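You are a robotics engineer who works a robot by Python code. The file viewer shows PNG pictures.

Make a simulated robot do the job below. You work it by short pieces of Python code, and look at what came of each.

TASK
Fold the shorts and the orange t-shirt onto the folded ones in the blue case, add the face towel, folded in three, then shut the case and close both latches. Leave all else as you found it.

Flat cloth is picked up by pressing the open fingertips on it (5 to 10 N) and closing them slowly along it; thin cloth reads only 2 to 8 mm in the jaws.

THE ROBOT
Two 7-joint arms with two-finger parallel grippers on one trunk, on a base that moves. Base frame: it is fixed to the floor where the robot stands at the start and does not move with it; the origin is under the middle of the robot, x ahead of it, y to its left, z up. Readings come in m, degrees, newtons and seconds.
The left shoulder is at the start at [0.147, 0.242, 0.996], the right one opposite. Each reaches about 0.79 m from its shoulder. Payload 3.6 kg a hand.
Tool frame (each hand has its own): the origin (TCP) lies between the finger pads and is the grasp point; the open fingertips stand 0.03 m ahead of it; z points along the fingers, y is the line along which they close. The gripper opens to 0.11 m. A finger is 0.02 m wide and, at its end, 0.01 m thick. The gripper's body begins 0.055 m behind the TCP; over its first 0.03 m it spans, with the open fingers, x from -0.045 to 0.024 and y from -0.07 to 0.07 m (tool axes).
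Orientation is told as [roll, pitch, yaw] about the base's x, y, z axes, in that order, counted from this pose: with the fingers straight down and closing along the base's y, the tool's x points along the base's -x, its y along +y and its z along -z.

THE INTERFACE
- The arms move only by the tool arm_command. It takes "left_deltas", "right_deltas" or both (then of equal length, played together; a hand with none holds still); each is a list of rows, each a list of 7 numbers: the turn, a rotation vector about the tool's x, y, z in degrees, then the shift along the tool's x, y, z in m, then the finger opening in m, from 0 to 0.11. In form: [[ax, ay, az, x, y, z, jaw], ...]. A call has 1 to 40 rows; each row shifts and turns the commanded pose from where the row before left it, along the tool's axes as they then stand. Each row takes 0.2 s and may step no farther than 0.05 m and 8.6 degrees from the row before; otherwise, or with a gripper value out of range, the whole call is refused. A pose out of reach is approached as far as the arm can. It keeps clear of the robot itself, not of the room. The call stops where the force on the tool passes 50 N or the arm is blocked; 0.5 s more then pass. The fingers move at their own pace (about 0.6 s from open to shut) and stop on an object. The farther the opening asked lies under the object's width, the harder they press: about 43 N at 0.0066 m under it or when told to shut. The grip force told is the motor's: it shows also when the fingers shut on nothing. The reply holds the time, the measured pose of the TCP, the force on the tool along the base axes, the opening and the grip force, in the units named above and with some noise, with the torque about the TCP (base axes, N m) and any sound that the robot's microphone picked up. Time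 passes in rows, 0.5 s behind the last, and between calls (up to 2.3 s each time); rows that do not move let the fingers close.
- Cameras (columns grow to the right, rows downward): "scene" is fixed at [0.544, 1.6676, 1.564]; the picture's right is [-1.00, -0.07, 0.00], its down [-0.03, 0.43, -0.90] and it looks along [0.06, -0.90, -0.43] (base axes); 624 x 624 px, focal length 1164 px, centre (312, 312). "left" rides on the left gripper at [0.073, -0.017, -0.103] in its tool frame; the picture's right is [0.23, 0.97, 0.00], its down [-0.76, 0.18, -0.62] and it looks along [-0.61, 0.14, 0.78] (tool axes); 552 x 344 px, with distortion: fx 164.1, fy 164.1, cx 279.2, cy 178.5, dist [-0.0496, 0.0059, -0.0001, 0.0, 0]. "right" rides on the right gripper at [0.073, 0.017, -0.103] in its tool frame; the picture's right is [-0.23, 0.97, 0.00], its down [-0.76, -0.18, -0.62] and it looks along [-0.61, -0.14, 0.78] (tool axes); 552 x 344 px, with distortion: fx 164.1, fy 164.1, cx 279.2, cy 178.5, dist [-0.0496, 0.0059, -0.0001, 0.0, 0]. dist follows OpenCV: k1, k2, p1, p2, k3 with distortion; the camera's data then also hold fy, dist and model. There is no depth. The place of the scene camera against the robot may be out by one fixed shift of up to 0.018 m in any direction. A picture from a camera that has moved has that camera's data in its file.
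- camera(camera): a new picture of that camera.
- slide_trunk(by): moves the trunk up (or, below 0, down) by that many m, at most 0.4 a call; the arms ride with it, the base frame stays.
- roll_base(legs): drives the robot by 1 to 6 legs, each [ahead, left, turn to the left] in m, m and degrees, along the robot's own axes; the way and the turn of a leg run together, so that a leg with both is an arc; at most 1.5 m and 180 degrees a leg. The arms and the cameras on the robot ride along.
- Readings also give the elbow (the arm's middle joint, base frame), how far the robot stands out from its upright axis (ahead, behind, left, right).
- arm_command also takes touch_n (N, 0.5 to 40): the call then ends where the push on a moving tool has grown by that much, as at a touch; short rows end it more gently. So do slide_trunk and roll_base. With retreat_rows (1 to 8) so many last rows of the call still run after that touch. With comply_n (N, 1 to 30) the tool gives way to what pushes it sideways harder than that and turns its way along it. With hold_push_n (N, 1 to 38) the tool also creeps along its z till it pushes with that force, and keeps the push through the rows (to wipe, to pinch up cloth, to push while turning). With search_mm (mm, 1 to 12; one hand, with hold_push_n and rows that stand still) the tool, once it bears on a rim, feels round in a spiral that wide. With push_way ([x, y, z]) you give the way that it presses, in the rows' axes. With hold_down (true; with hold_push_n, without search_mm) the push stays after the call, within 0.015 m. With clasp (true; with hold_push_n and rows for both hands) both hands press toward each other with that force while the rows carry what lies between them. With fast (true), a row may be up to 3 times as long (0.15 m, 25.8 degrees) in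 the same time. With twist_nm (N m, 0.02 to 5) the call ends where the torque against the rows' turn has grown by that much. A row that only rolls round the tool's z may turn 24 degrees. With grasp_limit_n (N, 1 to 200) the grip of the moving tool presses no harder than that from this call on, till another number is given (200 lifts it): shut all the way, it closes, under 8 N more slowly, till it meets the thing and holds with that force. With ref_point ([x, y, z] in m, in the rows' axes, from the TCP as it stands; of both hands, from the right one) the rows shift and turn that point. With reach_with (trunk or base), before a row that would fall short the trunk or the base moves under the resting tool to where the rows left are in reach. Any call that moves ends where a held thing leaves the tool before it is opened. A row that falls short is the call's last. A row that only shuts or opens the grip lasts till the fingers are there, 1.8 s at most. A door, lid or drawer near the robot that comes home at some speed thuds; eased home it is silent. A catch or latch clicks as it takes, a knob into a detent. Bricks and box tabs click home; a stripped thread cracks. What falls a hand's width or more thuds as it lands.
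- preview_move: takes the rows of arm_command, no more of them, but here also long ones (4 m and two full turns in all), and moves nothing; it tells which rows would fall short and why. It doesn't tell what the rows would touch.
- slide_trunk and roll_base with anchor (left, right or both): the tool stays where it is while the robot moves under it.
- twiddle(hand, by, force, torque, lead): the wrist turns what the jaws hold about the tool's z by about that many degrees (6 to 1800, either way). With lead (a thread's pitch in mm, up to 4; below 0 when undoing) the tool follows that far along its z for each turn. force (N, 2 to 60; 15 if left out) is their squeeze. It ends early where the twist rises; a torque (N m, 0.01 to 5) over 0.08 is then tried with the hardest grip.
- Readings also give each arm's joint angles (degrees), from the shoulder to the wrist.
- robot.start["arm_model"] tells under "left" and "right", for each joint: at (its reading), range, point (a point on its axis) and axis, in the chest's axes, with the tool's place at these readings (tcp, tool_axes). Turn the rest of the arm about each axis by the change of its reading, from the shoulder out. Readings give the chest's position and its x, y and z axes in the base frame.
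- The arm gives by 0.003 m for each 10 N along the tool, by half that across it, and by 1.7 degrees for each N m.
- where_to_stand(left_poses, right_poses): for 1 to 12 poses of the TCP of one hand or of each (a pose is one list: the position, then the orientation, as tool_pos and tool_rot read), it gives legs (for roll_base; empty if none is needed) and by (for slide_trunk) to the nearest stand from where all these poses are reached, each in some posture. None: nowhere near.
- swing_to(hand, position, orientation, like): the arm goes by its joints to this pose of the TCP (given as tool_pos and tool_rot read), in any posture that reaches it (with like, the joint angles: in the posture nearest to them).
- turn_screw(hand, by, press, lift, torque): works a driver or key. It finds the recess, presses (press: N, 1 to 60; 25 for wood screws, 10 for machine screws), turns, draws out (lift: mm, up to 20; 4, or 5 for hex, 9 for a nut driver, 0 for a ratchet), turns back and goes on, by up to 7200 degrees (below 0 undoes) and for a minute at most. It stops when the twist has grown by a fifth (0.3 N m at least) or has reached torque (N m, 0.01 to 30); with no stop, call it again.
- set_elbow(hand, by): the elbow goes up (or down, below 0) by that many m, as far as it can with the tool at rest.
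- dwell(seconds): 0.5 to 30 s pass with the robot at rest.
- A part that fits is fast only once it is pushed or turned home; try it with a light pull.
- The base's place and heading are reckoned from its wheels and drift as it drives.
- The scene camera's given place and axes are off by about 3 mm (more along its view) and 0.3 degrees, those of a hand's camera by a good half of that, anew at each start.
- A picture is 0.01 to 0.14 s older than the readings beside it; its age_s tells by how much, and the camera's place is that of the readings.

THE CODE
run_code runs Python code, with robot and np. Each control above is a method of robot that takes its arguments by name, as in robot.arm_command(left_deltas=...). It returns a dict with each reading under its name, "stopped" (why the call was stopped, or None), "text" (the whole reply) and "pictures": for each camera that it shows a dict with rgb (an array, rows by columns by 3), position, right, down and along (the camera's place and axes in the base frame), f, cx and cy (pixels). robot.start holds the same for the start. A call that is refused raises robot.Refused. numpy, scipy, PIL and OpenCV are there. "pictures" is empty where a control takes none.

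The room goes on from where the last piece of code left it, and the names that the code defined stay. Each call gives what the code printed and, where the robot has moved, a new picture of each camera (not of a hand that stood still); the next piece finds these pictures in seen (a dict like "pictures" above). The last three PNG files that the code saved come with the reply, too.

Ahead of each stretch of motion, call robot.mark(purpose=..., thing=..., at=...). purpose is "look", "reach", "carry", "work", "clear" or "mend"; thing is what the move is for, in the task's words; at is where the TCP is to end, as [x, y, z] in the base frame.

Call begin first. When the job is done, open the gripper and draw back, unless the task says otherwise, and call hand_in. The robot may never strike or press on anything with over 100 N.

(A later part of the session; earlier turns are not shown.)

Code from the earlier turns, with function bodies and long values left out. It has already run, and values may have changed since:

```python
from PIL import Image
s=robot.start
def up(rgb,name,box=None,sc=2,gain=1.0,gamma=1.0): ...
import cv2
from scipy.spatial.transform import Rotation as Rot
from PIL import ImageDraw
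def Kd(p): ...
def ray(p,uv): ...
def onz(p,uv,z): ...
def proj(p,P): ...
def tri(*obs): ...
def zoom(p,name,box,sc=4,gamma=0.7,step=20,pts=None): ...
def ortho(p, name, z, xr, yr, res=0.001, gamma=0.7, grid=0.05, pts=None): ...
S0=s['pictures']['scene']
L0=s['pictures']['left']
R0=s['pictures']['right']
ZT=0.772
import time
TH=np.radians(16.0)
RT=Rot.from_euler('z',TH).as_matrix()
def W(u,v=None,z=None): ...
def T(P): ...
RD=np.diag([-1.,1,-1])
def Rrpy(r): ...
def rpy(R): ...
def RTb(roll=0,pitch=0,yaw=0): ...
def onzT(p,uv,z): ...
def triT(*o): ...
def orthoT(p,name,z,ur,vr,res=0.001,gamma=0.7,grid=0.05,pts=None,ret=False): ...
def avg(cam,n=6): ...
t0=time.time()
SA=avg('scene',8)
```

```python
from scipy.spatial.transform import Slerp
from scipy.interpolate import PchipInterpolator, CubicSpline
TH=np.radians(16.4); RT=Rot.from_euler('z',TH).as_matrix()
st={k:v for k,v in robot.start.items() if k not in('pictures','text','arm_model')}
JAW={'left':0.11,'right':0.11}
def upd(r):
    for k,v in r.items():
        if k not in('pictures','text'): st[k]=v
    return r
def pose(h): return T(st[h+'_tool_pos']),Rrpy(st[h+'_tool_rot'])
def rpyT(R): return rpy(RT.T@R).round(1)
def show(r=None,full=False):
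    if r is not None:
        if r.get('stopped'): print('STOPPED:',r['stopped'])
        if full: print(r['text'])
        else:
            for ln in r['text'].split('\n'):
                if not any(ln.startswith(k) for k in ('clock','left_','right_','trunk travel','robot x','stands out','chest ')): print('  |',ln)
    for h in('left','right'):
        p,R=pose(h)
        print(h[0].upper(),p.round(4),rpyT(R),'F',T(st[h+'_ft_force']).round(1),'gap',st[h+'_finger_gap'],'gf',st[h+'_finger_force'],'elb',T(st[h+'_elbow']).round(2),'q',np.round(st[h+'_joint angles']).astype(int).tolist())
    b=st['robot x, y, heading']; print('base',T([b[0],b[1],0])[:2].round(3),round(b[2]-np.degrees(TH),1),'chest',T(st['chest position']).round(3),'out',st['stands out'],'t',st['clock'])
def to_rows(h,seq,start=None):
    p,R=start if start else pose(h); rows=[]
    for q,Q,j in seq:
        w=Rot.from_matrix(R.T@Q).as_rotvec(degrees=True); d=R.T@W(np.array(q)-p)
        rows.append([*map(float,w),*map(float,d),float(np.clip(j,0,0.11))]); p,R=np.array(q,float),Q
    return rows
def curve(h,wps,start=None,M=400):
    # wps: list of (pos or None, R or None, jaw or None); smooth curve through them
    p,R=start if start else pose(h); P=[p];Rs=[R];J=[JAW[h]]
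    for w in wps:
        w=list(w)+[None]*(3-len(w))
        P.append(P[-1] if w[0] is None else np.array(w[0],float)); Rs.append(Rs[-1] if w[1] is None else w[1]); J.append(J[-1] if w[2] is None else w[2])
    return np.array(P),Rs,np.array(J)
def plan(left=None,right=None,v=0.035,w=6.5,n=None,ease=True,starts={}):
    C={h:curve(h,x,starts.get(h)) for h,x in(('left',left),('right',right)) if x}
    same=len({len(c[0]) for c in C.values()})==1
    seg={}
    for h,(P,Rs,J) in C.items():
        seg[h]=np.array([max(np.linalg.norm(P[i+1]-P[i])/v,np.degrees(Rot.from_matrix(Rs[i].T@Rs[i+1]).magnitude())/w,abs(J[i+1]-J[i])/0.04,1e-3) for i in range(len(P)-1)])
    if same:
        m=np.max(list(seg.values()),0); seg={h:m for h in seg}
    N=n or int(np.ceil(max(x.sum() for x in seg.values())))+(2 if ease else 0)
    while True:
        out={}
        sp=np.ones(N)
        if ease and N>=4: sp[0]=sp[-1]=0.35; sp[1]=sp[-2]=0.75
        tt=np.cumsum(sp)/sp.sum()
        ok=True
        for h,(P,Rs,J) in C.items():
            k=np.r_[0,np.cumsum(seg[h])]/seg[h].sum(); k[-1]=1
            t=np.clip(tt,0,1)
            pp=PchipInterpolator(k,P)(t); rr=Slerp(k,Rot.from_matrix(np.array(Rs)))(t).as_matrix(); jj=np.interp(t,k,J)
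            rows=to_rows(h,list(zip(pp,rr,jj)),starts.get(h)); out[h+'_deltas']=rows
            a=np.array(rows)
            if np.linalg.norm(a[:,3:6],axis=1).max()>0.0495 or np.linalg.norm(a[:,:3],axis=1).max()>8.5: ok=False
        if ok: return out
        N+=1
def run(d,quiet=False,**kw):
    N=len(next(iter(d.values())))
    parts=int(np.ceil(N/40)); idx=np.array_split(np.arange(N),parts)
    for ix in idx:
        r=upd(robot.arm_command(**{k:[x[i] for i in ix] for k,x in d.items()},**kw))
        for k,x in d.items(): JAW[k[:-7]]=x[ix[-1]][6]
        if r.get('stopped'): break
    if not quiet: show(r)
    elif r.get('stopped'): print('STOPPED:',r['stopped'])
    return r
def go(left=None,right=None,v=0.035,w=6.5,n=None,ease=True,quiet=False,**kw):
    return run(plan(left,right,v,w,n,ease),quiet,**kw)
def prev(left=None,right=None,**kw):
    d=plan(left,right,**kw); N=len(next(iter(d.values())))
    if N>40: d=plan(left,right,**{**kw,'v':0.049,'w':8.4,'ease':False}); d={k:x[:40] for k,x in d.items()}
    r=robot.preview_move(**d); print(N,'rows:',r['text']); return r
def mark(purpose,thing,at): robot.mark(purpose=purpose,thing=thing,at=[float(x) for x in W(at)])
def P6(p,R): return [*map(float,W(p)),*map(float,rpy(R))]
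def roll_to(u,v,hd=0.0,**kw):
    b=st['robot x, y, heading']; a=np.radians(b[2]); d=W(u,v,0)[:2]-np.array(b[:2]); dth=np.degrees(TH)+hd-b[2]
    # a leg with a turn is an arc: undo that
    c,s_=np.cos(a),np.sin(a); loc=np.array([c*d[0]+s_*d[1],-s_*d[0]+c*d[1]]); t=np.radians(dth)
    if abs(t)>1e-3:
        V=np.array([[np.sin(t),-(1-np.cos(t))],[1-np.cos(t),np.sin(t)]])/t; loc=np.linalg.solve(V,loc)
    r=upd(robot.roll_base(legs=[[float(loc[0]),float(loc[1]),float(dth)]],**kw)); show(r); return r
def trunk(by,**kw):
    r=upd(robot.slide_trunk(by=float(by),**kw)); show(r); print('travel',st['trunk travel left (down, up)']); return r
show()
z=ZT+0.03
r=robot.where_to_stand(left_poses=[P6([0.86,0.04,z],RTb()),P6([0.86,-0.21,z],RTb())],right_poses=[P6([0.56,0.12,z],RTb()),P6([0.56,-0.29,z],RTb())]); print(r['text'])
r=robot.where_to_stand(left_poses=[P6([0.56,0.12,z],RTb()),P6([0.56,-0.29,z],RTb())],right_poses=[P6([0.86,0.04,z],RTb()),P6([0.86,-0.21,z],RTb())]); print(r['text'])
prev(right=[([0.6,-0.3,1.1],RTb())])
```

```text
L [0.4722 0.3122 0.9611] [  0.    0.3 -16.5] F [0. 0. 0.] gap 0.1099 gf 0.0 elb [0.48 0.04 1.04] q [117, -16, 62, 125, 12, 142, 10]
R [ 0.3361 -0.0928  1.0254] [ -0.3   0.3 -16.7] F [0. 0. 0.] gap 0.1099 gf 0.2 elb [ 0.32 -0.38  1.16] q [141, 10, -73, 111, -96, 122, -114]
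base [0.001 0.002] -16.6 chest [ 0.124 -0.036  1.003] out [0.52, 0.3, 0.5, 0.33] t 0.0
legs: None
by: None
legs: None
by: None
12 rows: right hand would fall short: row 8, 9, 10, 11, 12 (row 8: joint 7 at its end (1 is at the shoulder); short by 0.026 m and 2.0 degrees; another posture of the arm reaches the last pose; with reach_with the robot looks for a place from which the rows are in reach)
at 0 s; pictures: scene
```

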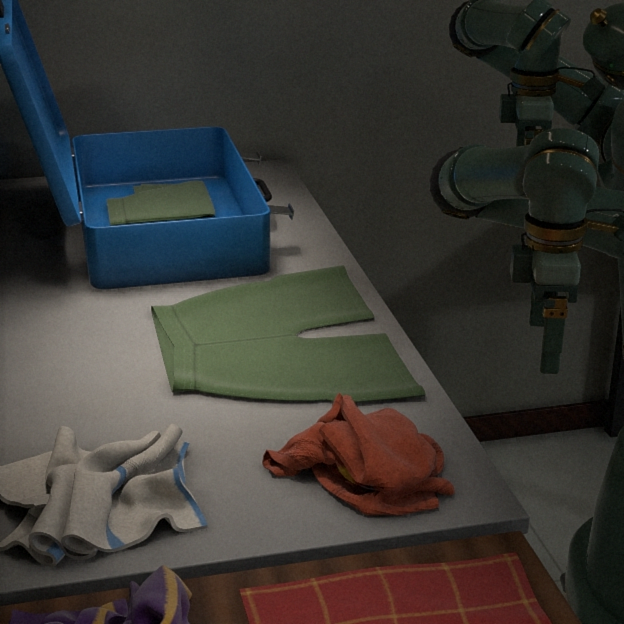

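```python
AM=robot.start['arm_model']
def rotm(a,t):
    K=np.array([[0,-a[2],a[1]],[a[2],0,-a[0]],[-a[1],a[0],0]]); return np.eye(3)+np.sin(t)*K+(1-np.cos(t))*K@K
AX={h:np.array(AM[h]['axis'])/np.linalg.norm(AM[h]['axis'],axis=1)[:,None] for h in AM}
PT={h:np.array(AM[h]['point']) for h in AM}; Q0={h:np.array(AM[h]['at']) for h in AM}; LIM={h:np.array(AM[h]['range']) for h in AM}
def chest_now(): return T(st['chest position']),RT.T@np.array(st['chest axes']).T
def fk(h,q,ch=None,full=False):
    cp,cR=ch or chest_now(); R=cR.copy();t=cp.copy(); pts=[];axs=[]
    for i in range(7):
        pts.append(R@PT[h][i]+t);axs.append(R@AX[h][i])
        r=rotm(AX[h][i],np.radians(q[i]-Q0[h][i])); t=t+R@(PT[h][i]-r@PT[h][i]); R=R@r
    p=R@np.array(AM[h]['tcp'])+t; Rt=R@np.array(AM[h]['tool_axes']).T
    return (p,Rt,np.array(pts),np.array(axs)) if full else (p,RT@Rt)
def rvec(R):
    c=np.clip((np.trace(R)-1)/2,-1,1);a=np.arccos(c);w=np.array([R[2,1]-R[1,2],R[0,2]-R[2,0],R[1,0]-R[0,1]])
    n=np.linalg.norm(w); return w/n*a if n>1e-9 else w
def ik(h,p,R,q0,ch=None,it=60,pref=None,m=2):
    q=np.array(q0,float);Rg=RT.T@R
    lo,hi=LIM[h][:,0]+m,LIM[h][:,1]-m
    for k in range(it):
        pp,Rt,pts,axs=fk(h,q,ch,True)
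        e=np.r_[np.array(p)-pp,0.2*rvec(Rg@Rt.T)]
        if np.linalg.norm(e)<3e-4 and (pref is None or k>it//2): break
        J=np.r_[np.cross(axs,pp-pts).T,0.2*axs.T]
        act=np.ones(7)
        for _ in range(3):
            Ja=J*act; Ji=Ja.T@np.linalg.inv(Ja@Ja.T+1e-4*np.eye(6)); dq=Ji@e
            if pref is not None and k<it*0.6: dq=dq+act*((np.eye(7)-Ji@Ja)@np.radians(np.array(pref)-q))*0.3
            bad=((q<=lo+1e-6)&(dq<0))|((q>=hi-1e-6)&(dq>0))
            if not (bad&(act>0)).any(): break
            act[bad]=0
        dq=np.degrees(dq); dq*=min(1,20/max(abs(dq).max(),1e-9)); q=np.clip(q+dq,lo,hi)
    pp,Rt,pts,axs=fk(h,q,ch,True); e=np.r_[np.array(p)-pp,0.2*rvec(Rg@Rt.T)]
    return q,np.linalg.norm(e),pts[3]
def sols(h,p,R,ch=None,n=40,seed=0):
    rs=np.random.RandomState(seed);out=[]
    for i in range(n):
        q,e,el=ik(h,p,R,rs.uniform(LIM[h][:,0],LIM[h][:,1]),ch)
        if e<1e-3: out.append((q,el))
    return out
for h in('left','right'):
    p,R=fk(h,st[h+'_joint angles']); print(p,rpyT(R),pose(h)[0])
cR0=np.array(robot.start['chest axes']).T
def chest_at(u,v,hd=0,dz=0,x=0.129):
    Rz=Rot.from_euler('z',hd,degrees=True).as_matrix()
    return np.array([u,v,1.003+dz])+Rz@[x,0,0],Rz@cR0
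ch=chest_at(0.2,-0.08,dz=0.1)
for h,p in(('left',[0.72,0.1,0.80]),('right',[0.72,-0.26,0.80])):
  for yaw in (0,180):
    print(h,yaw)
    for q,el in sorted(sols(h,p,RTb(0,0,yaw),ch,30),key=lambda x:(np.sign(x[0][5]),x[1][2])): print('  ',q.round(0),el.round(2))
```

```text
[0.47120555 0.31251365 0.9615133 ] [  0.    0.3 -16.5] [0.47215512 0.31219292 0.9611    ]
[ 0.33543798 -0.09264132  1.02651715] [ -0.3   0.2 -16.7] [ 0.33608267 -0.09276428  1.0254    ]
left 0
   [  57.   27.  -39.  110.  118. -160.  120.] [0.53 0.29 0.88]
   [-56. 145.  52. 110. 110. -68.  90.] [0.61 0.32 1.14]
   [-56. 145.  52. 110. 110. -68.  89.] [0.61 0.32 1.14]
   [-55. 145.  52. 110. 110. -68.  90.] [0.61 0.32 1.14]
   [-55. 145.  52. 110. 110. -68.  89.] [0.61 0.32 1.14]
   [  74.   39.  -63.  110. -160.  125. -162.] [0.56 0.34 0.95]
   [  75.   40.  -64.  110. -158.  124. -161.] [0.56 0.34 0.95]
   [  75.   40.  -65.  110. -158.  123. -161.] [0.56 0.34 0.96]
   [ 123.   36. -126.  110. -110.   70. -128.] [0.61 0.33 1.13]
   [ -55.  145.   52.  110. -108.   68. -128.] [0.61 0.32 1.14]
   [ -55.  145.   52.  110. -107.   68. -127.] [0.61 0.32 1.14]
   [ 136.   25. -144.  110.  -92.   50. -124.] [0.62 0.28 1.2 ]
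left 180
   [  64.   34.  -50.  110.  111. -141.  -69.] [0.55 0.32 0.91]
   [  68.   37.  -56.  110.  109. -132.  -73.] [0.55 0.33 0.93]
   [  86.   43.  -79.  110.  106. -110.  -79.] [0.57 0.35 1.  ]
   [-56. 145.  52. 110. 110. -68. -91.] [0.61 0.32 1.14]
   [ 132.   29. -140.  110.  113.  -56.  -96.] [0.62 0.29 1.18]
   [ 57.  28. -39. 110. 159. 159. -19.] [0.53 0.29 0.88]
   [  73.   39.  -62.  110. -161.  126.   17.] [0.56 0.34 0.95]
   [  73.   39.  -62.  110. -161.  126.   17.] [0.56 0.34 0.95]
   [  73.   39.  -63.  110. -160.  125.   17.] [0.56 0.34 0.95]
   [  81.   42.  -73.  110. -150.  116.   26.] [0.57 0.35 0.98]
   [ -55.  145.   52.  110. -108.   68.   52.] [0.61 0.32 1.14]
   [ 136.   24. -145.  110.  -91.   50.   56.] [0.62 0.28 1.2 ]
   [ 136.   25. -145.  110.  -91.   50.   55.] [0.62 0.28 1.2 ]
right 0
   [  57.   27.  -39.  110.  118. -160.  120.] [ 0.53 -0.45  0.88]
   [-56. 145.  52. 110. 110. -68.  90.] [ 0.61 -0.48  1.14]
   [-56. 145.  52. 110. 110. -68.  89.] [ 0.61 -0.48  1.14]
   [-55. 145.  52. 110. 110. -68.  90.] [ 0.61 -0.48  1.14]
   [-55. 145.  52. 110. 110. -67.  89.] [ 0.61 -0.48  1.14]
   [  74.   39.  -63.  110. -160.  125. -162.] [ 0.56 -0.5   0.95]
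   [  75.   40.  -64.  110. -158.  124. -161.] [ 0.56 -0.5   0.95]
   [  75.   40.  -65.  110. -158.  123. -161.] [ 0.56 -0.5   0.96]
   [ 123.   36. -126.  110. -110.   70. -128.] [ 0.61 -0.49  1.13]
   [ -55.  145.   52.  110. -108.   68. -128.] [ 0.61 -0.48  1.14]
   [ -55.  145.   52.  110. -108.   68. -127.] [ 0.61 -0.48  1.14]
   [ 136.   25. -144.  110.  -92.   50. -124.] [ 0.62 -0.44  1.2 ]
right 180
   [  64.   34.  -50.  110.  111. -141.  -69.] [ 0.55 -0.48  0.91]
   [  68.   37.  -56.  110.  109. -132.  -73.] [ 0.55 -0.49  0.93]
   [  86.   43.  -79.  110.  106. -110.  -79.] [ 0.58 -0.51  1.  ]
   [-56. 145.  52. 110. 110. -68. -91.] [ 0.61 -0.48  1.14]
   [ 133.   28. -140.  110.  113.  -55.  -96.] [ 0.62 -0.45  1.18]
   [ 57.  28. -39. 110. 159. 159. -19.] [ 0.53 -0.45  0.88]
   [  73.   39.  -62.  110. -161.  126.   17.] [ 0.56 -0.5   0.95]
   [  73.   39.  -62.  110. -161.  126.   17.] [ 0.56 -0.5   0.95]
   [  73.   39.  -63.  110. -160.  125.   17.] [ 0.56 -0.5   0.95]
   [  81.   42.  -73.  110. -150.  116.   26.] [ 0.57 -0.51  0.98]
   [ -55.  145.   52.  110. -108.   68.   52.] [ 0.61 -0.48  1.14]
   [ 136.   24. -145.  110.  -91.   50.   56.] [ 0.62 -0.44  1.2 ]
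   [ 136.   25. -145.  110.  -91.   50.   56.] [ 0.62 -0.44  1.2 ]
at 0 s; pictures: none, as the robot has not moved
```

```python
mark('reach','the shorts',[0.53,0.33,1.16])
trunk(0.2); print(st['chest axes'],st['chest position'])
roll_to(0.17,-0.10,0)
```

```text
L [0.4736 0.3119 1.1603] [ -0.2   0.5 -16.5] F [-0.4  0.1 -0.2] gap 0.1099 gf 0.0 elb [0.4  0.06 1.23] q [101, -18, 65, 112, 15, 149, 22]
R [ 0.3374 -0.0932  1.2244] [ -0.2   0.5 -16.6] F [-0.2  0.2 -0.1] gap 0.1099 gf 0.2 elb [ 0.23 -0.36  1.38] q [134, 12, -89, 100, -91, 114, -129]
base [0.001 0.002] -16.6 chest [ 0.047 -0.014  1.203] out [0.44, 0.3, 0.5, 0.33] t 3.0
travel [-0.317, 0.447]
[[0.991, -0.0001, -0.1341], [0.0, 1.0, -0.0001], [0.1341, 0.0001, 0.991]] [0.0492, 0.0, 1.2034]
L [0.5335 0.3271 1.1612] [-0.1  0.4 -0.8] F [-0.1  0.   0.1] gap 0.1099 gf 0.0 elb [0.54 0.06 1.23] q [101, -18, 65, 112, 15, 149, 21]
R [ 0.5125 -0.0997  1.2258] [-0.2  0.3 -0.9] F [0.  0.1 0.1] gap 0.1099 gf 0.1 elb [ 0.48 -0.39  1.39] q [134, 12, -88, 100, -91, 114, -129]
base [ 0.161 -0.102] -0.9 chest [ 0.212 -0.102  1.203] out [0.44, 0.3, 0.5, 0.33] t 6.3
at 6 s; pictures: scene, right, left
```

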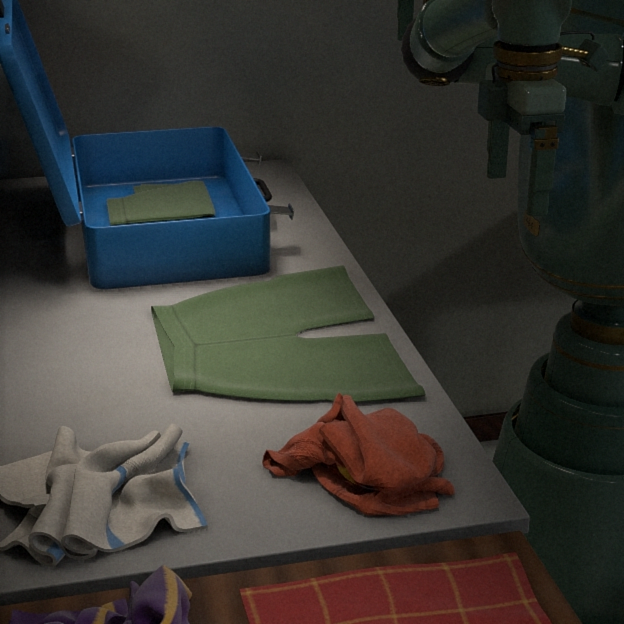

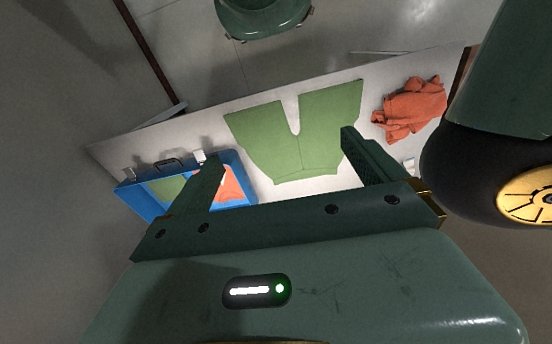

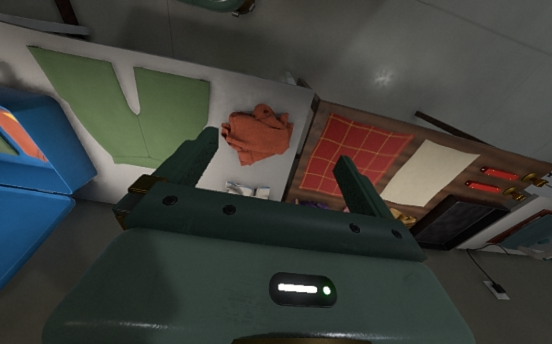

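```python
L1=avg('left',6);R1=avg('right',6)
orthoT(R1,'o.png',ZT+0.005,(0.4,1.2),(-1.0,0.6),res=0.00125)
orthoT(L1,'ol.png',ZT,(0.4,1.2),(-0.5,1.5),res=0.0014)
zoom(L1,'a.png',(200,60,552,344),4)
```

```text
at 6 s; pictures: o.png, ol.png, a.png
```

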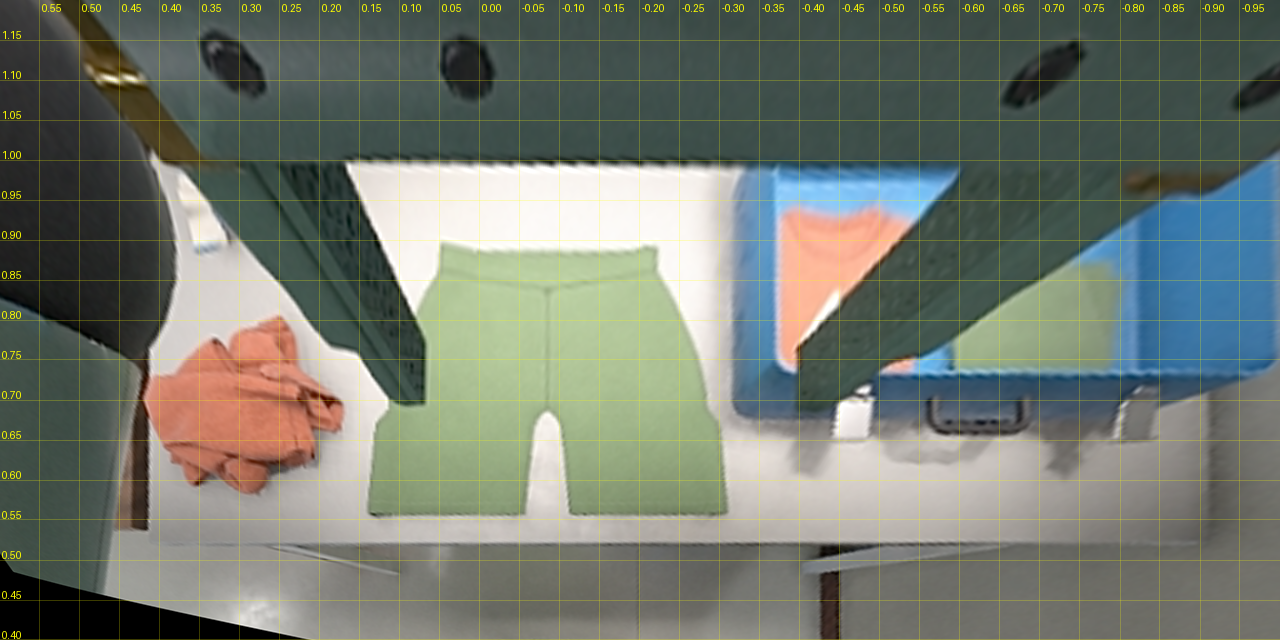

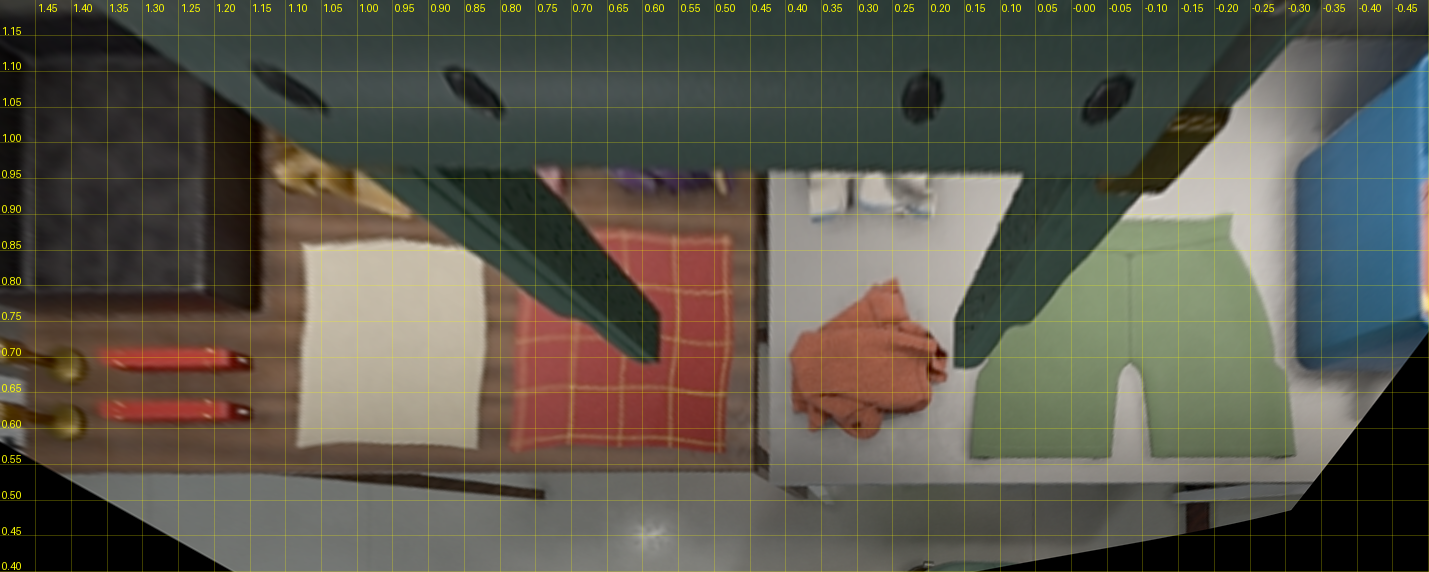

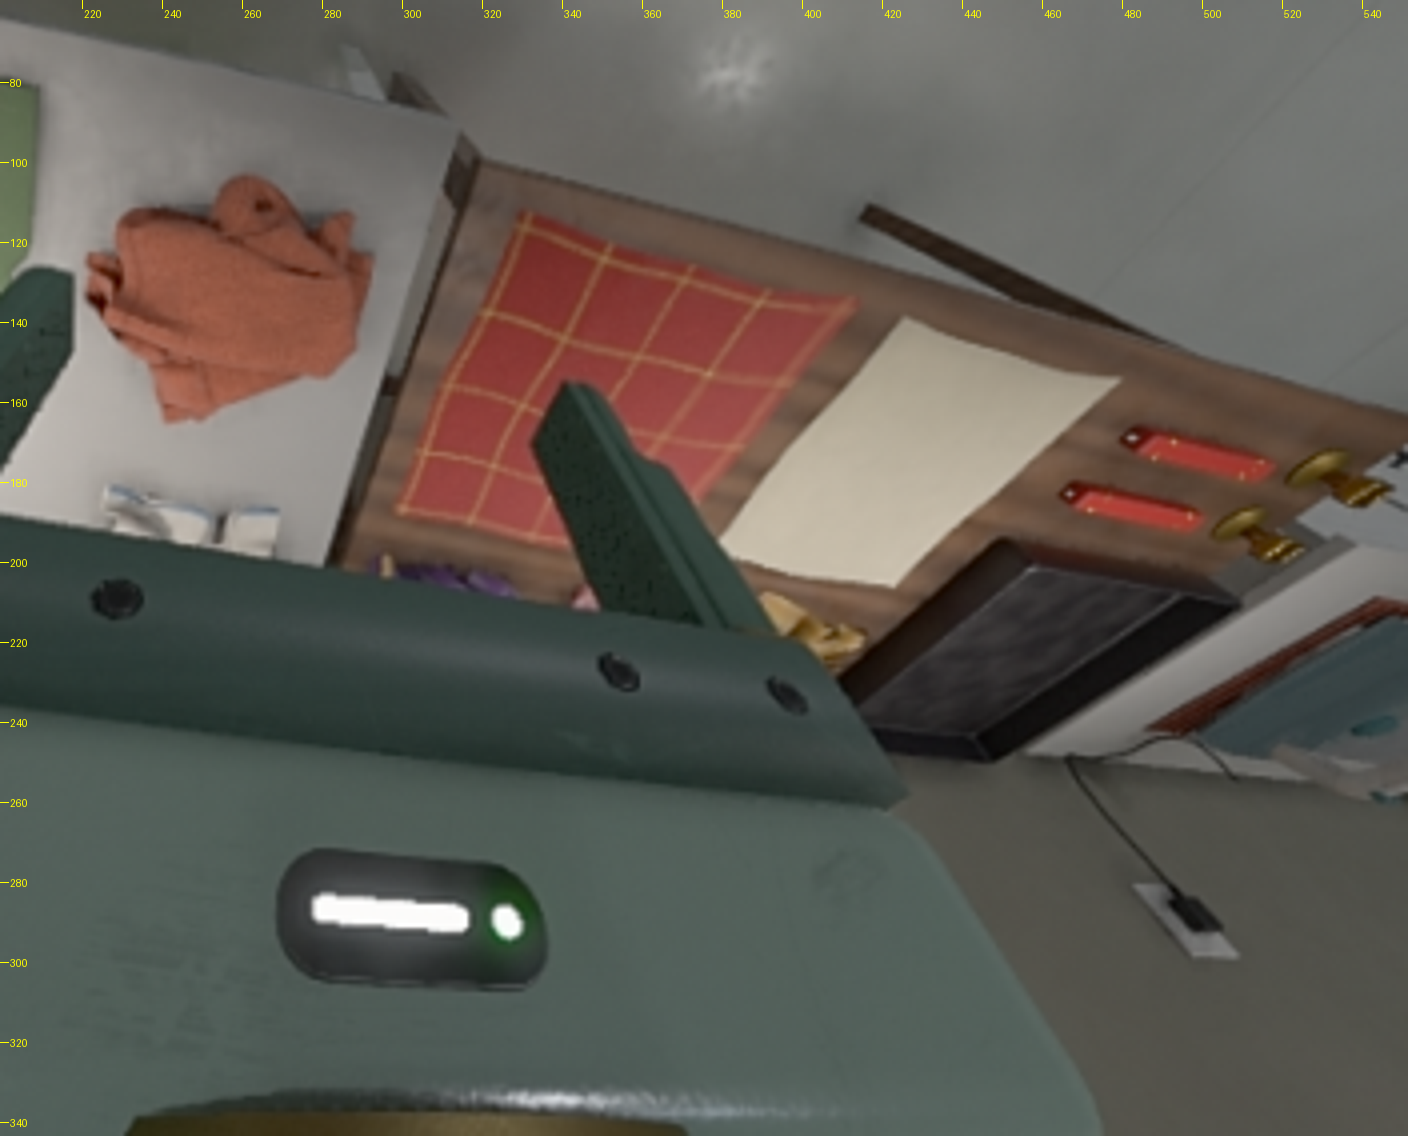

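```python
def chest_at(u,v,hd=0,dz=0.2):
    x=np.interp(dz,[-0.117,0,0.2,0.317,0.65],[0.17,0.129,0.049,0.0,0.0]); pit=np.interp(dz,[-0.117,0,0.2,0.317,0.65],[28.6,20.9,7.7,0,0])
    Rz=Rot.from_euler('z',hd,degrees=True).as_matrix()
    return np.array([u,v,1.003+dz])+Rz@[x,0,0],Rz@Rot.from_euler('y',pit,degrees=True).as_matrix()
LU=np.linalg.norm(PT['left'][3]-PT['left'][1]);LF=np.linalg.norm(PT['left'][5]-PT['left'][3]);LH=np.linalg.norm(PT['left'][5]-np.array(AM['left']['tcp']))
print(LU,LF,LH)
def segpts(a,b,n=6): return a[...,None,:]+(b-a)[...,None,:]*np.linspace(0,1,n)[:,None]
def armgeo(h,p,R,ch):
    cp,cR=ch; sh=cp+cR@PT[h][1]; Rt=RT.T@R; z=Rt[:,2]; wr=np.array(p)-LH*z; d=np.linalg.norm(wr-sh)
    if d>LU+LF-0.015 or d<0.21: return None
    a=(wr-sh)/d; x=(LU**2-LF**2+d*d)/(2*d); r=np.sqrt(LU**2-x*x)
    e1=np.array([0,0,-1.]);e1=e1-a*(e1@a);e1/=np.linalg.norm(e1);e2=np.cross(a,e1)
    ph=np.radians(np.arange(-180,180,15))[:,None]
    el=sh+a*x+r*(np.cos(ph)*e1+np.sin(ph)*e2)
    fa=(wr-el)/LF; bend=np.degrees(np.arccos(fa@z))
    ua=((el-sh)/LU)@cR; sg=1 if h=='left' else -1
    ab=np.degrees(np.arcsin(sg*ua[:,1]))
    ok=(bend<112)&(ab>-18)&(el[:,2]>0.93)&(ua[:,2]<0.55)
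    if not ok.any(): return None
    el=el[ok];n=len(el)
    hand=np.array([wr,np.array(p)-0.11*z,np.array(p)-0.11*z+0.07*Rt[:,0],np.array(p)-0.08*z+0.035*Rt[:,1],np.array(p)-0.08*z-0.035*Rt[:,1]])
    pts=np.concatenate([segpts(np.tile(sh,(n,1)),el),segpts(el,np.tile(wr,(n,1))),np.tile(hand,(n,1,1))],1)
    rad=np.r_[[0.065]*6,[0.055]*6,[0.055,0.045,0.03,0.04,0.04]]
    loc=(pts[:,5:]-cp)@cR; dd=np.linalg.norm(np.maximum(abs(loc-[0,0,-0.1])-[0.07,0.1,0.25],0),axis=2)-0.07-rad[5:]
    return pts,rad,dd.min(1),LU+LF-d,el
def pair(pl,Rl,pr,Rr,ch):
    A=armgeo('left',pl,Rl,ch);B=armgeo('right',pr,Rr,ch)
    if A is None or B is None: return -1,None
    D=np.linalg.norm(A[0][:,None,:,None]-B[0][None,:,None,:],axis=-1)-A[1][:,None]-B[1][None,:]
    c=np.minimum(D.min((2,3)),np.minimum(A[2][:,None],B[2][None,:]))
    i,j=np.unravel_index(c.argmax(),c.shape)
    return min(c[i,j],A[3]*1.5,B[3]*1.5),(A[4][i].round(2),B[4][j].round(2),round(c[i,j],3),round(A[3],3),round(B[3],3))
VC=-0.085
def station(u,r,ang): return np.array([u,VC+r*np.cos(np.radians(ang)),ZT+0.03+0.8*r*np.sin(np.radians(ang))])
import itertools
res=[]
for near in('left','right'):
  for bu,bv,hd,dz in itertools.product((0.15,0.22,0.29),(-0.25,-0.15,-0.05,0.05,0.15),(-30,-15,0,15,30),(0.0,0.1,0.2)):
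    ch=chest_at(bu,bv,hd,dz)
    for pn in (0,-15):
      m=9
      for ang in (180,0,90):
        a=station(0.595,0.205,ang);b=station(0.865,0.125,ang)
        Ra=RTb(0,pn,0);Rb=RTb(0,-30,0)
        c,_=pair(a,Ra,b,Rb,ch) if near=='left' else pair(b,Rb,a,Ra,ch)
        m=min(m,c)
        if m<0: break
      res.append((round(m,3),near,bu,bv,hd,dz,pn))
for r in sorted(res,reverse=True)[:25]: print(r)
print(RT.T@RTb(0,-30,0))
```

```text
0.31332007596067 0.28948571640065424 0.1900401536518007
(np.float64(-0.003), 'right', 0.29, -0.15, -30, 0.0, 0)
(np.float64(-0.003), 'right', 0.29, -0.25, -15, 0.1, -15)
(np.float64(-0.003), 'left', 0.22, -0.15, -15, 0.0, 0)
(np.float64(-0.004), 'right', 0.29, -0.25, 0, 0.1, -15)
(np.float64(-0.004), 'left', 0.29, -0.25, 0, 0.1, -15)
(np.float64(-0.005), 'right', 0.22, -0.25, 0, 0.0, -15)
(np.float64(-0.005), 'left', 0.29, -0.05, -30, 0.1, -15)
(np.float64(-0.005), 'left', 0.22, -0.25, 0, 0.0, -15)
(np.float64(-0.006), 'right', 0.22, -0.25, -15, 0.0, -15)
(np.float64(-0.006), 'left', 0.15, -0.15, 0, 0.0, 0)
(np.float64(-0.006), 'left', 0.15, -0.25, 0, 0.0, 0)
(np.float64(-0.008), 'left', 0.29, -0.05, -30, 0.0, -15)
(np.float64(-0.01), 'left', 0.22, -0.05, -15, 0.1, 0)
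(np.float64(-0.012), 'right', 0.29, -0.15, -15, 0.0, 0)
(np.float64(-0.012), 'left', 0.29, -0.15, -15, 0.0, 0)
(np.float64(-0.015), 'left', 0.22, -0.05, -15, 0.0, 0)
(np.float64(-0.016), 'left', 0.29, -0.05, -30, 0.0, 0)
(np.float64(-0.017), 'left', 0.29, -0.15, -15, 0.2, 0)
(np.float64(-0.018), 'right', 0.29, -0.25, -30, 0.1, -15)
(np.float64(-0.023), 'right', 0.29, -0.25, 15, 0.1, -15)
(np.float64(-0.023), 'left', 0.29, -0.25, 15, 0.1, -15)
(np.float64(-0.035), 'left', 0.15, -0.05, -15, 0.0, -15)
(np.float64(-0.036), 'right', 0.29, -0.25, -15, 0.0, 0)
(np.float64(-0.037), 'right', 0.29, -0.15, -30, 0.0, -15)
(np.float64(-0.037), 'left', 0.29, 0.05, -30, 0.0, 0)
[[-8.66025404e-01  6.54807927e-18  5.00000000e-01]
 [ 2.56108242e-17  1.00000000e+00 -2.33522719e-17]
 [-5.00000000e-01  0.00000000e+00 -8.66025404e-01]]
at 6 s; pictures: none, as the robot has not moved
```

```python
res=[]
zz=ZT+0.03
for near in('left','right'):
  sg=1 if near=='left' else -1
  for bu,bv,hd,dz in itertools.product((0.2,0.26,0.32),(-0.05,0.05,0.15,0.25,0.35),(15,30,45,60),(0.0,0.1,0.2)):
    if dz<0.15 and bu>0.3: continue
    ch=chest_at(bu,VC-sg*bv,sg*hd,dz)
    for pn,pf in ((0,0),(0,-15),(0,-25),(15,-15)):
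      m=9
      for dv in (0.085,-0.085):
        a=[0.595,VC+dv,zz];b=[0.865,VC,zz]
        Ra=RTb(0,pn,0);Rb=RTb(0,pf,0)
        c,_=pair(a,Ra,b,Rb,ch) if near=='left' else pair(b,Rb,a,Ra,ch)
        m=min(m,c)
        if m<0: break
      res.append((round(float(m),3),near,bu,round(VC-sg*bv,3),sg*hd,dz,pn,pf))
for r in sorted(res,reverse=True)[:30]: print(r)
```

```text
(0.09, 'right', 0.26, 0.165, -30, 0.1, 0, -15)
(0.09, 'right', 0.2, 0.265, -45, 0.0, 0, -15)
(0.09, 'left', 0.26, -0.335, 30, 0.1, 0, -15)
(0.09, 'left', 0.2, -0.435, 45, 0.0, 0, -15)
(0.086, 'right', 0.26, 0.165, -45, 0.1, 0, 0)
(0.086, 'right', 0.26, 0.165, -45, 0.1, 0, -15)
(0.086, 'right', 0.26, 0.165, -45, 0.1, 0, -25)
(0.086, 'left', 0.26, -0.335, 45, 0.1, 0, 0)
(0.086, 'left', 0.26, -0.335, 45, 0.1, 0, -15)
(0.086, 'left', 0.26, -0.335, 45, 0.1, 0, -25)
(0.085, 'right', 0.26, 0.265, -45, 0.0, 0, 0)
(0.085, 'right', 0.26, 0.265, -45, 0.0, 0, -15)
(0.085, 'right', 0.26, 0.265, -45, 0.0, 0, -25)
(0.085, 'right', 0.26, 0.165, -45, 0.2, 0, -15)
(0.085, 'left', 0.26, -0.335, 45, 0.2, 0, -15)
(0.085, 'left', 0.26, -0.435, 45, 0.0, 0, 0)
(0.085, 'left', 0.26, -0.435, 45, 0.0, 0, -15)
(0.085, 'left', 0.26, -0.435, 45, 0.0, 0, -25)
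(0.082, 'right', 0.2, 0.165, -30, 0.0, 0, -15)
(0.082, 'left', 0.2, -0.335, 30, 0.0, 0, -15)
(0.08, 'right', 0.32, 0.165, -45, 0.2, 0, 0)
(0.08, 'right', 0.32, 0.165, -45, 0.2, 0, -15)
(0.08, 'right', 0.32, 0.165, -45, 0.2, 0, -25)
(0.08, 'right', 0.26, 0.065, -30, 0.2, 0, -15)
(0.08, 'left', 0.32, -0.335, 45, 0.2, 0, 0)
(0.08, 'left', 0.32, -0.335, 45, 0.2, 0, -15)
(0.08, 'left', 0.32, -0.335, 45, 0.2, 0, -25)
(0.08, 'left', 0.26, -0.235, 30, 0.2, 0, -15)
(0.078, 'right', 0.2, 0.065, -30, 0.1, 0, -15)
(0.078, 'left', 0.2, -0.235, 30, 0.1, 0, -15)
at 6 s; pictures: none, as the robot has not moved
```

```python
res=[]
def Rh(roll,pitch,yaw=0):  # pitch first about v, then roll about u (table frame)
    return RT@Rot.from_euler('x',roll,degrees=True).as_matrix()@Rot.from_euler('y',pitch,degrees=True).as_matrix()@Rot.from_euler('z',yaw,degrees=True).as_matrix()@RD
for near in('left','right'):
  sg=1 if near=='left' else -1
  for bu,bv,hd,dz in itertools.product((0.2,0.26,0.32),(0.1,0.175,0.25,0.325),(25,35,45,55),(0.05,0.1,0.2,0.25)):
    if dz<0.15 and bu>0.3: continue
    ch=chest_at(bu,VC-sg*bv,sg*hd,dz)
    best=(-9,)
    for pn,pf in ((0,0),(0,-15),(-15,-25),(15,-15),(-15,-15)):
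      m,_=(lambda a,b:pair(a,Rh(0,pn),b,Rh(0,pf),ch) if near=='left' else pair(b,Rh(0,pf),a,Rh(0,pn),ch))([0.595,VC+0.205,zz],[0.865,VC+0.125,zz])
      if m>best[0]: best=(m,pn,pf)
    if best[0]<0.01: continue
    b2=(-9,)
    for rn,pn,pf in itertools.product((-30,-15,0,20),(0,-15,15),(0,-15)):
      m,_=(lambda a,b:pair(a,Rh(rn,pn),b,Rh(0,pf),ch) if near=='left' else pair(b,Rh(0,pf),a,Rh(rn,pn),ch))([0.595,VC-0.205,zz],[0.865,VC-0.125,zz])
      if m>b2[0]+0.004: b2=(m,rn,pn,pf)
    res.append((round(float(min(best[0],b2[0])),3),near,bu,round(VC-sg*bv,3),sg*hd,dz,np.round(best,3).tolist(),np.round(b2,3).tolist()))
for r in sorted(res,reverse=True)[:25]: print(r)
print(RT.T@Rh(-30,0))
```

```text
(0.046, 'left', 0.26, -0.335, 45, 0.1, [0.065, -15.0, -25.0], [0.046, -30.0, 0.0, 0.0])
(0.038, 'left', 0.26, -0.26, 25, 0.05, [0.061, -15.0, -25.0], [0.038, -30.0, 15.0, 0.0])
(0.038, 'left', 0.26, -0.41, 55, 0.05, [0.077, -15.0, -25.0], [0.038, -30.0, -15.0, 0.0])
(0.036, 'left', 0.26, -0.335, 35, 0.05, [0.036, -15.0, -25.0], [0.059, -30.0, 15.0, 0.0])
(0.035, 'left', 0.26, -0.41, 55, 0.1, [0.035, -15.0, -25.0], [0.062, -30.0, -15.0, 0.0])
(0.031, 'left', 0.32, -0.26, 35, 0.2, [0.036, -15.0, -25.0], [0.031, -30.0, 15.0, 0.0])
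(0.023, 'left', 0.26, -0.26, 35, 0.1, [0.09, -15.0, -25.0], [0.023, -30.0, 0.0, 0.0])
(0.023, 'left', 0.26, -0.26, 25, 0.1, [0.023, -15.0, -25.0], [0.065, -30.0, 15.0, 0.0])
(0.0, 'left', 0.26, -0.335, 45, 0.05, [0.107, -15.0, -25.0], [0.0, -30.0, -15.0, 0.0])
(-0.001, 'left', 0.32, -0.335, 55, 0.2, [0.065, -15.0, -25.0], [-0.001, -30.0, -15.0, 0.0])
(-0.009, 'left', 0.32, -0.185, 25, 0.2, [0.063, -15.0, -25.0], [-0.009, -30.0, 0.0, 0.0])
(-0.029, 'left', 0.32, -0.26, 45, 0.25, [0.034, -15.0, -25.0], [-0.029, -30.0, -15.0, 0.0])
(-0.031, 'left', 0.32, -0.185, 35, 0.25, [0.061, -15.0, -25.0], [-0.031, -30.0, -15.0, 0.0])
(-0.037, 'left', 0.32, -0.185, 35, 0.2, [0.116, -15.0, -25.0], [-0.037, -30.0, -15.0, 0.0])
(-0.038, 'left', 0.32, -0.26, 45, 0.2, [0.096, -15.0, -25.0], [-0.038, -30.0, -15.0, 0.0])
(-1.0, 'right', 0.32, 0.24, -25, 0.25, [0.032, -15.0, -25.0], [-1, -30, 0, 0])
(-1.0, 'right', 0.32, 0.24, -25, 0.2, [0.055, 0.0, -15.0], [-1, -30, 0, 0])
(-1.0, 'right', 0.32, 0.24, -35, 0.25, [0.064, 0.0, -15.0], [-1, -30, 0, 0])
(-1.0, 'right', 0.32, 0.24, -35, 0.2, [0.065, 15.0, -15.0], [-1, -30, 0, 0])
(-1.0, 'right', 0.32, 0.24, -45, 0.25, [0.057, 0.0, 0.0], [-1, -30, 0, 0])
(-1.0, 'right', 0.32, 0.24, -45, 0.2, [0.048, 0.0, 0.0], [-1, -30, 0, 0])
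(-1.0, 'right', 0.32, 0.24, -55, 0.25, [0.026, -15.0, -25.0], [-1, -30, 0, 0])
(-1.0, 'right', 0.32, 0.24, -55, 0.2, [0.012, -15.0, -25.0], [-1, -30, 0, 0])
(-1.0, 'right', 0.32, 0.165, -25, 0.25, [0.055, 15.0, -15.0], [-1, -30, 0, 0])
(-1.0, 'right', 0.32, 0.165, -25, 0.2, [0.049, 15.0, -15.0], [-1, -30, 0, 0])
[[-1.00000000e+00  2.63519475e-17 -1.53565159e-17]
 [-6.54807927e-18  8.66025404e-01 -5.00000000e-01]
 [ 0.00000000e+00 -5.00000000e-01 -8.66025404e-01]]
at 6 s; pictures: none, as the robot has not moved
```

```python
def margin(h,q): return float(np.min(np.minimum(q-LIM[h][:,0],LIM[h][:,1]-q)))
def track(h,seq,q0,pref=None):
    q=np.array(q0,float);out=[]
    for p,R,ch in seq:
        q,e,el=ik(h,p,R,q,ch,it=40,pref=q if pref is None else pref); out.append((q.copy(),e,el))
    return out
chA=chest_at(0.26,-0.25,45,0.1);chB=chest_at(0.26,-0.42,45,0.1)
for h,pts,pit in(('left',[(0.595,VC+0.205,zz,chA),(0.595,VC+0.085,zz+0.13,chA),(0.595,VC-0.085,zz+0.13,chB),(0.595,VC-0.205,zz,chB)],0),('right',[(0.865,VC+0.125,zz,chA),(0.865,VC+0.085,zz+0.07,chA),(0.865,VC-0.085,zz+0.07,chB),(0.865,VC-0.125,zz,chB)],-10)):
  for yaw in(0,180):
    R=Rh(0,pit,yaw); print(h,yaw)
    ss=sols(h,pts[0][:3],R,pts[0][3],40)
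    for br in(1,-1):
        c=[x for x in ss if np.sign(x[0][5])==br and x[0][0]>0 and 0.98<x[1][2]<1.2]
        if not c: continue
        q0=max(c,key=lambda x:margin(h,x[0]))[0]
        for q,e,el in track(h,[(p[:3],R,p[3]) for p in pts],q0): print('   ',br,q.round(0),round(e,4),el.round(2),round(margin(h,q)))
```

```text
left 0
    1 [ 118.    6. -128.   92.  -92.   63. -166.] 0.0 [0.38 0.22 1.16] 6
    1 [ 133.   -2. -113.  100.  -84.   75. -157.] 0.0 [0.39 0.17 1.24] 15
    1 [ 133.   -2. -113.  100.  -84.   75. -157.] 0.0 [ 0.39 -0.    1.24] 15
    1 [ 112.  -21. -115.   92. -103.   73. -135.] 0.0002 [ 0.46 -0.07  1.13] 2
    -1 [ 126.   -2. -140.   92.  134.  -50.   38.] 0.0 [0.4  0.19 1.19] 7
    -1 [ 145.   -9. -125.  100.  150.  -60.   51.] 0.0001 [0.39 0.12 1.28] 14
    -1 [ 145.   -9. -125.  100.  150.  -60.   51.] 0.0 [ 0.39 -0.05  1.28] 14
    -1 [ 112.  -21. -115.   92.  117.  -73.   85.] 0.0 [ 0.46 -0.07  1.13] 2
left 180
    1 [ 109.   11. -115.   92. -108.   77.   12.] 0.0 [0.36 0.24 1.11] 32
    1 [ 122.    2. -103.  100. -101.   90.   23.] 0.0 [0.39 0.2  1.19] 25
    1 [ 122.    2. -103.  100. -101.   90.   23.] 0.0 [0.39 0.03 1.19] 25
    1 [ 106.  -18. -111.   92. -112.   81.   42.] 0.0001 [ 0.46 -0.06  1.1 ] 5
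    -1 [  88.   16.  -88.   92.  108. -106. -115.] 0.0 [0.33 0.25 1.01] 39
    -1 [ 108.    3.  -90.  100.  129. -109.  -93.] 0.0001 [0.39 0.21 1.12] 26
    -1 [ 108.    3.  -90.  100.  129. -109.  -93.] 0.0 [0.39 0.04 1.12] 26
    -1 [  93.  -15. -101.   92.  109. -100.  -85.] 0.0001 [ 0.44 -0.05  1.03] 8
right 0
right 180
at 6 s; pictures: none, as the robot has not moved
```

```python
def postures(h,p,R,ch=None,n=60,zmin=0.9):
    ss=[x for x in sols(h,p,R,ch,n) if x[0][0]>-10 and x[1][2]>zmin]
    seen_=set()
    for q,el in sorted(ss,key=lambda x:(np.sign(x[0][5]),x[1][2])):
        k=(np.sign(q[5]),round(el[2]/0.04),np.sign(q[6]))
        if k in seen_: continue
        seen_.add(k); print('   ',q.round(0).astype(int).tolist(),el.round(2),round(margin(h,q)))
for chA in (chest_at(0.26,-0.25,45,0.1),chest_at(0.26,-0.25,35,0.1)):
  print('sh',chA[0]+chA[1]@PT['right'][1],chA[0]+chA[1]@PT['left'][1])
  for pit in(-10,-20):
    for yaw in(0,180):
        print(pit,yaw); postures('right',[0.865,VC+0.125,zz],Rh(0,pit,yaw),chA,30)
```

```text
sh [ 0.50708418 -0.34487266  1.09835452] [ 0.16526876 -0.00305724  1.09835452]
-10 0
-10 180
-20 0
-20 180
sh [ 0.48685595 -0.38633705  1.09835452] [0.20958911 0.00964105 1.09835452]
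-10 0
-10 180
-20 0
-20 180
at 6 s; pictures: none, as the robot has not moved
```

```python
chA=chest_at(0.26,-0.25,45,0.1)
for q0 in ([90,30,-90,60,110,-100,90],[90,30,-90,60,-130,100,0],[90,30,-90,60,110,-100,-90]):
  for yaw in (0,180):
    q,e,el=ik('right',[0.865,VC+0.125,zz],Rh(0,-10,yaw),q0,chA,it=200); print(yaw,q.round(0),round(e,4),el.round(2))
print(LIM['right'])
```

```text
0 [ 94.  31. -93.  74. 102. -95. 119.] 0.0012 [ 0.8  -0.24  1.05]
180 [  86.   30.  -80.   74.   97. -104.  -59.] 0.0012 [ 0.79 -0.25  1.01]
0 [ 102.   29. -107.   74. -123.   86. -112.] 0.0012 [ 0.8  -0.23  1.08]
180 [  88.   30.  -84.   74. -144.  102.   58.] 0.0012 [ 0.79 -0.24  1.02]
0 [  75.   24.  -63.   90.  117. -162. -170.] 0.1227 [ 0.77 -0.23  0.96]
180 [ 94.  31. -93.  74. 102. -95. -60.] 0.0012 [ 0.8  -0.24  1.05]
[[ -66.  170.]
 [ -23.  147.]
 [-147.  147.]
 [   2.  144.]
 [-164.  164.]
 [-164.  164.]
 [-172.  172.]]
at 6 s; pictures: none, as the robot has not moved
```

```python
AM={h:dict(AM[h]) for h in AM}
for h in AM: AM[h]['tool_axes']=Rot.from_matrix(np.array(AM[h]['tool_axes']).T).as_matrix().T
def rvec(R):
    w=np.array([R[2,1]-R[1,2],R[0,2]-R[2,0],R[1,0]-R[0,1]])/2; n=np.linalg.norm(w); a=np.arctan2(n,(np.trace(R)-1)/2)
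    return w/n*a if n>1e-9 else w
chA=chest_at(0.26,-0.25,42,0.1);chB=chest_at(0.26,-0.41,42,0.1)
for h,pts,Rs,q0s in(('left',[(0.595,VC+0.205,zz,chA),(0.595,VC+0.085,zz+0.13,chA),(0.595,VC-0.085,zz+0.13,chB),(0.595,VC-0.205,zz,chB)],[(0,0),(-5,0),(-5,0),(-10,0)],[[90,20,-90,90,110,-100,70]]),('right',[(0.865,VC+0.125,zz,chA),(0.865,VC+0.085,zz+0.07,chA),(0.865,VC-0.085,zz+0.07,chB),(0.865,VC-0.125,zz,chB)],[(0,-10)]*4,[[94,31,-93,74,102,-95,119]])):
  for q0 in q0s:
    for q,e,el in track(h,[(p[:3],Rh(*r_),p[3]) for p,r_ in zip(pts,Rs)],q0): print(h,q.round(0),round(e,4),el.round(2),round(margin(h,q)))
mark('reach','the shorts',[0.5,0.0,1.22])
roll_to(0.265,-0.25,42)
```

```text
left [  90.   20.  -92.   96.  108. -103.   66.] 0.0 [0.34 0.26 1.02] 43
left [ 108.    9.  -90.  104.  130. -104.   85.] 0.0001 [0.4  0.23 1.12] 32
left [ 108.    8.  -90.  104.  129. -104.   86.] 0.0 [0.4  0.06 1.12] 31
left [ 90.  -7. -98.  97. 107. -92.  90.] 0.0001 [ 0.44 -0.01  1.02] 16
right [ 94.  25. -93.  69. 102. -95. 117.] 0.0 [ 0.79 -0.24  1.04] 48
right [ 102.   34.  -93.   83.  111. -103.  124.] 0.0001 [ 0.81 -0.29  1.08] 48
right [ 102.   36.  -93.   85.  111. -103.  124.] 0.0 [ 0.81 -0.46  1.09] 48
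right [ 94.  42. -95.  90. 100. -94. 122.] 0.0001 [ 0.81 -0.49  1.05] 50
L [0.2531 0.3198 1.1612] [-0.2  0.4 41.4] F [-0.4 -0.1  0.3] gap 0.1099 gf 0.0 elb [0.43 0.13 1.23] q [101, -18, 65, 112, 15, 149, 21]
R [ 0.5238 -0.0108  1.2261] [-0.3  0.3 41.3] F [-0.3  0.1  0.2] gap 0.1099 gf 0.1 elb [ 0.69 -0.24  1.38] q [134, 12, -88, 100, -91, 114, -129]
base [ 0.265 -0.245] 41.4 chest [ 0.303 -0.214  1.204] out [0.44, 0.3, 0.5, 0.33] t 8.8
at 9 s; pictures: scene, right, left
```

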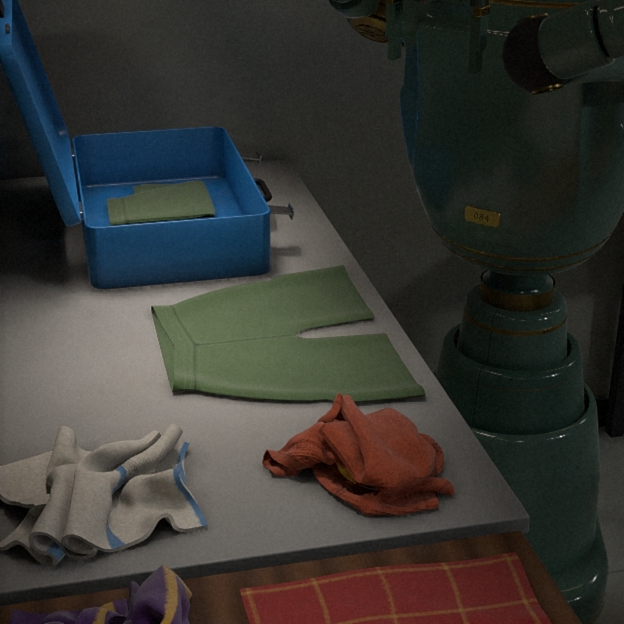

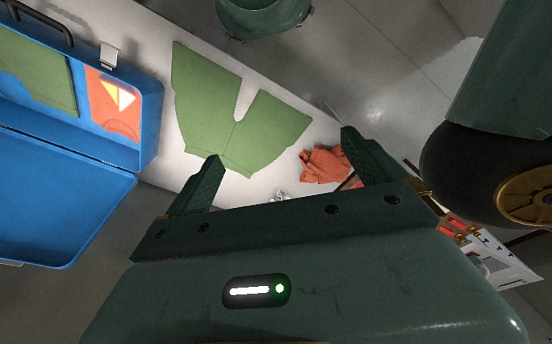

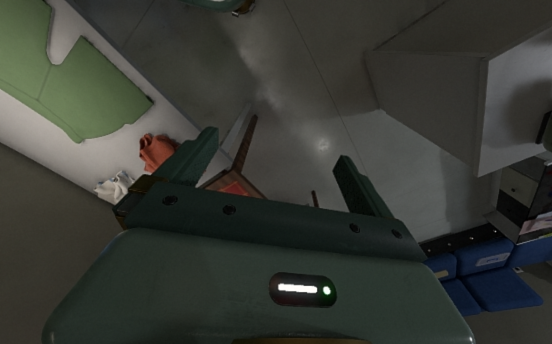

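```python
R2=avg('right',8);L2=avg('left',4)
orthoT(R2,'o.png',ZT+0.012,(0.45,1.15),(-0.95,0.45),res=0.001,gamma=1.0)
zoom(R2,'a.png',(0,0,200,290),4.5,gamma=0.9)
```

```text
at 9 s; pictures: o.png, a.png
```

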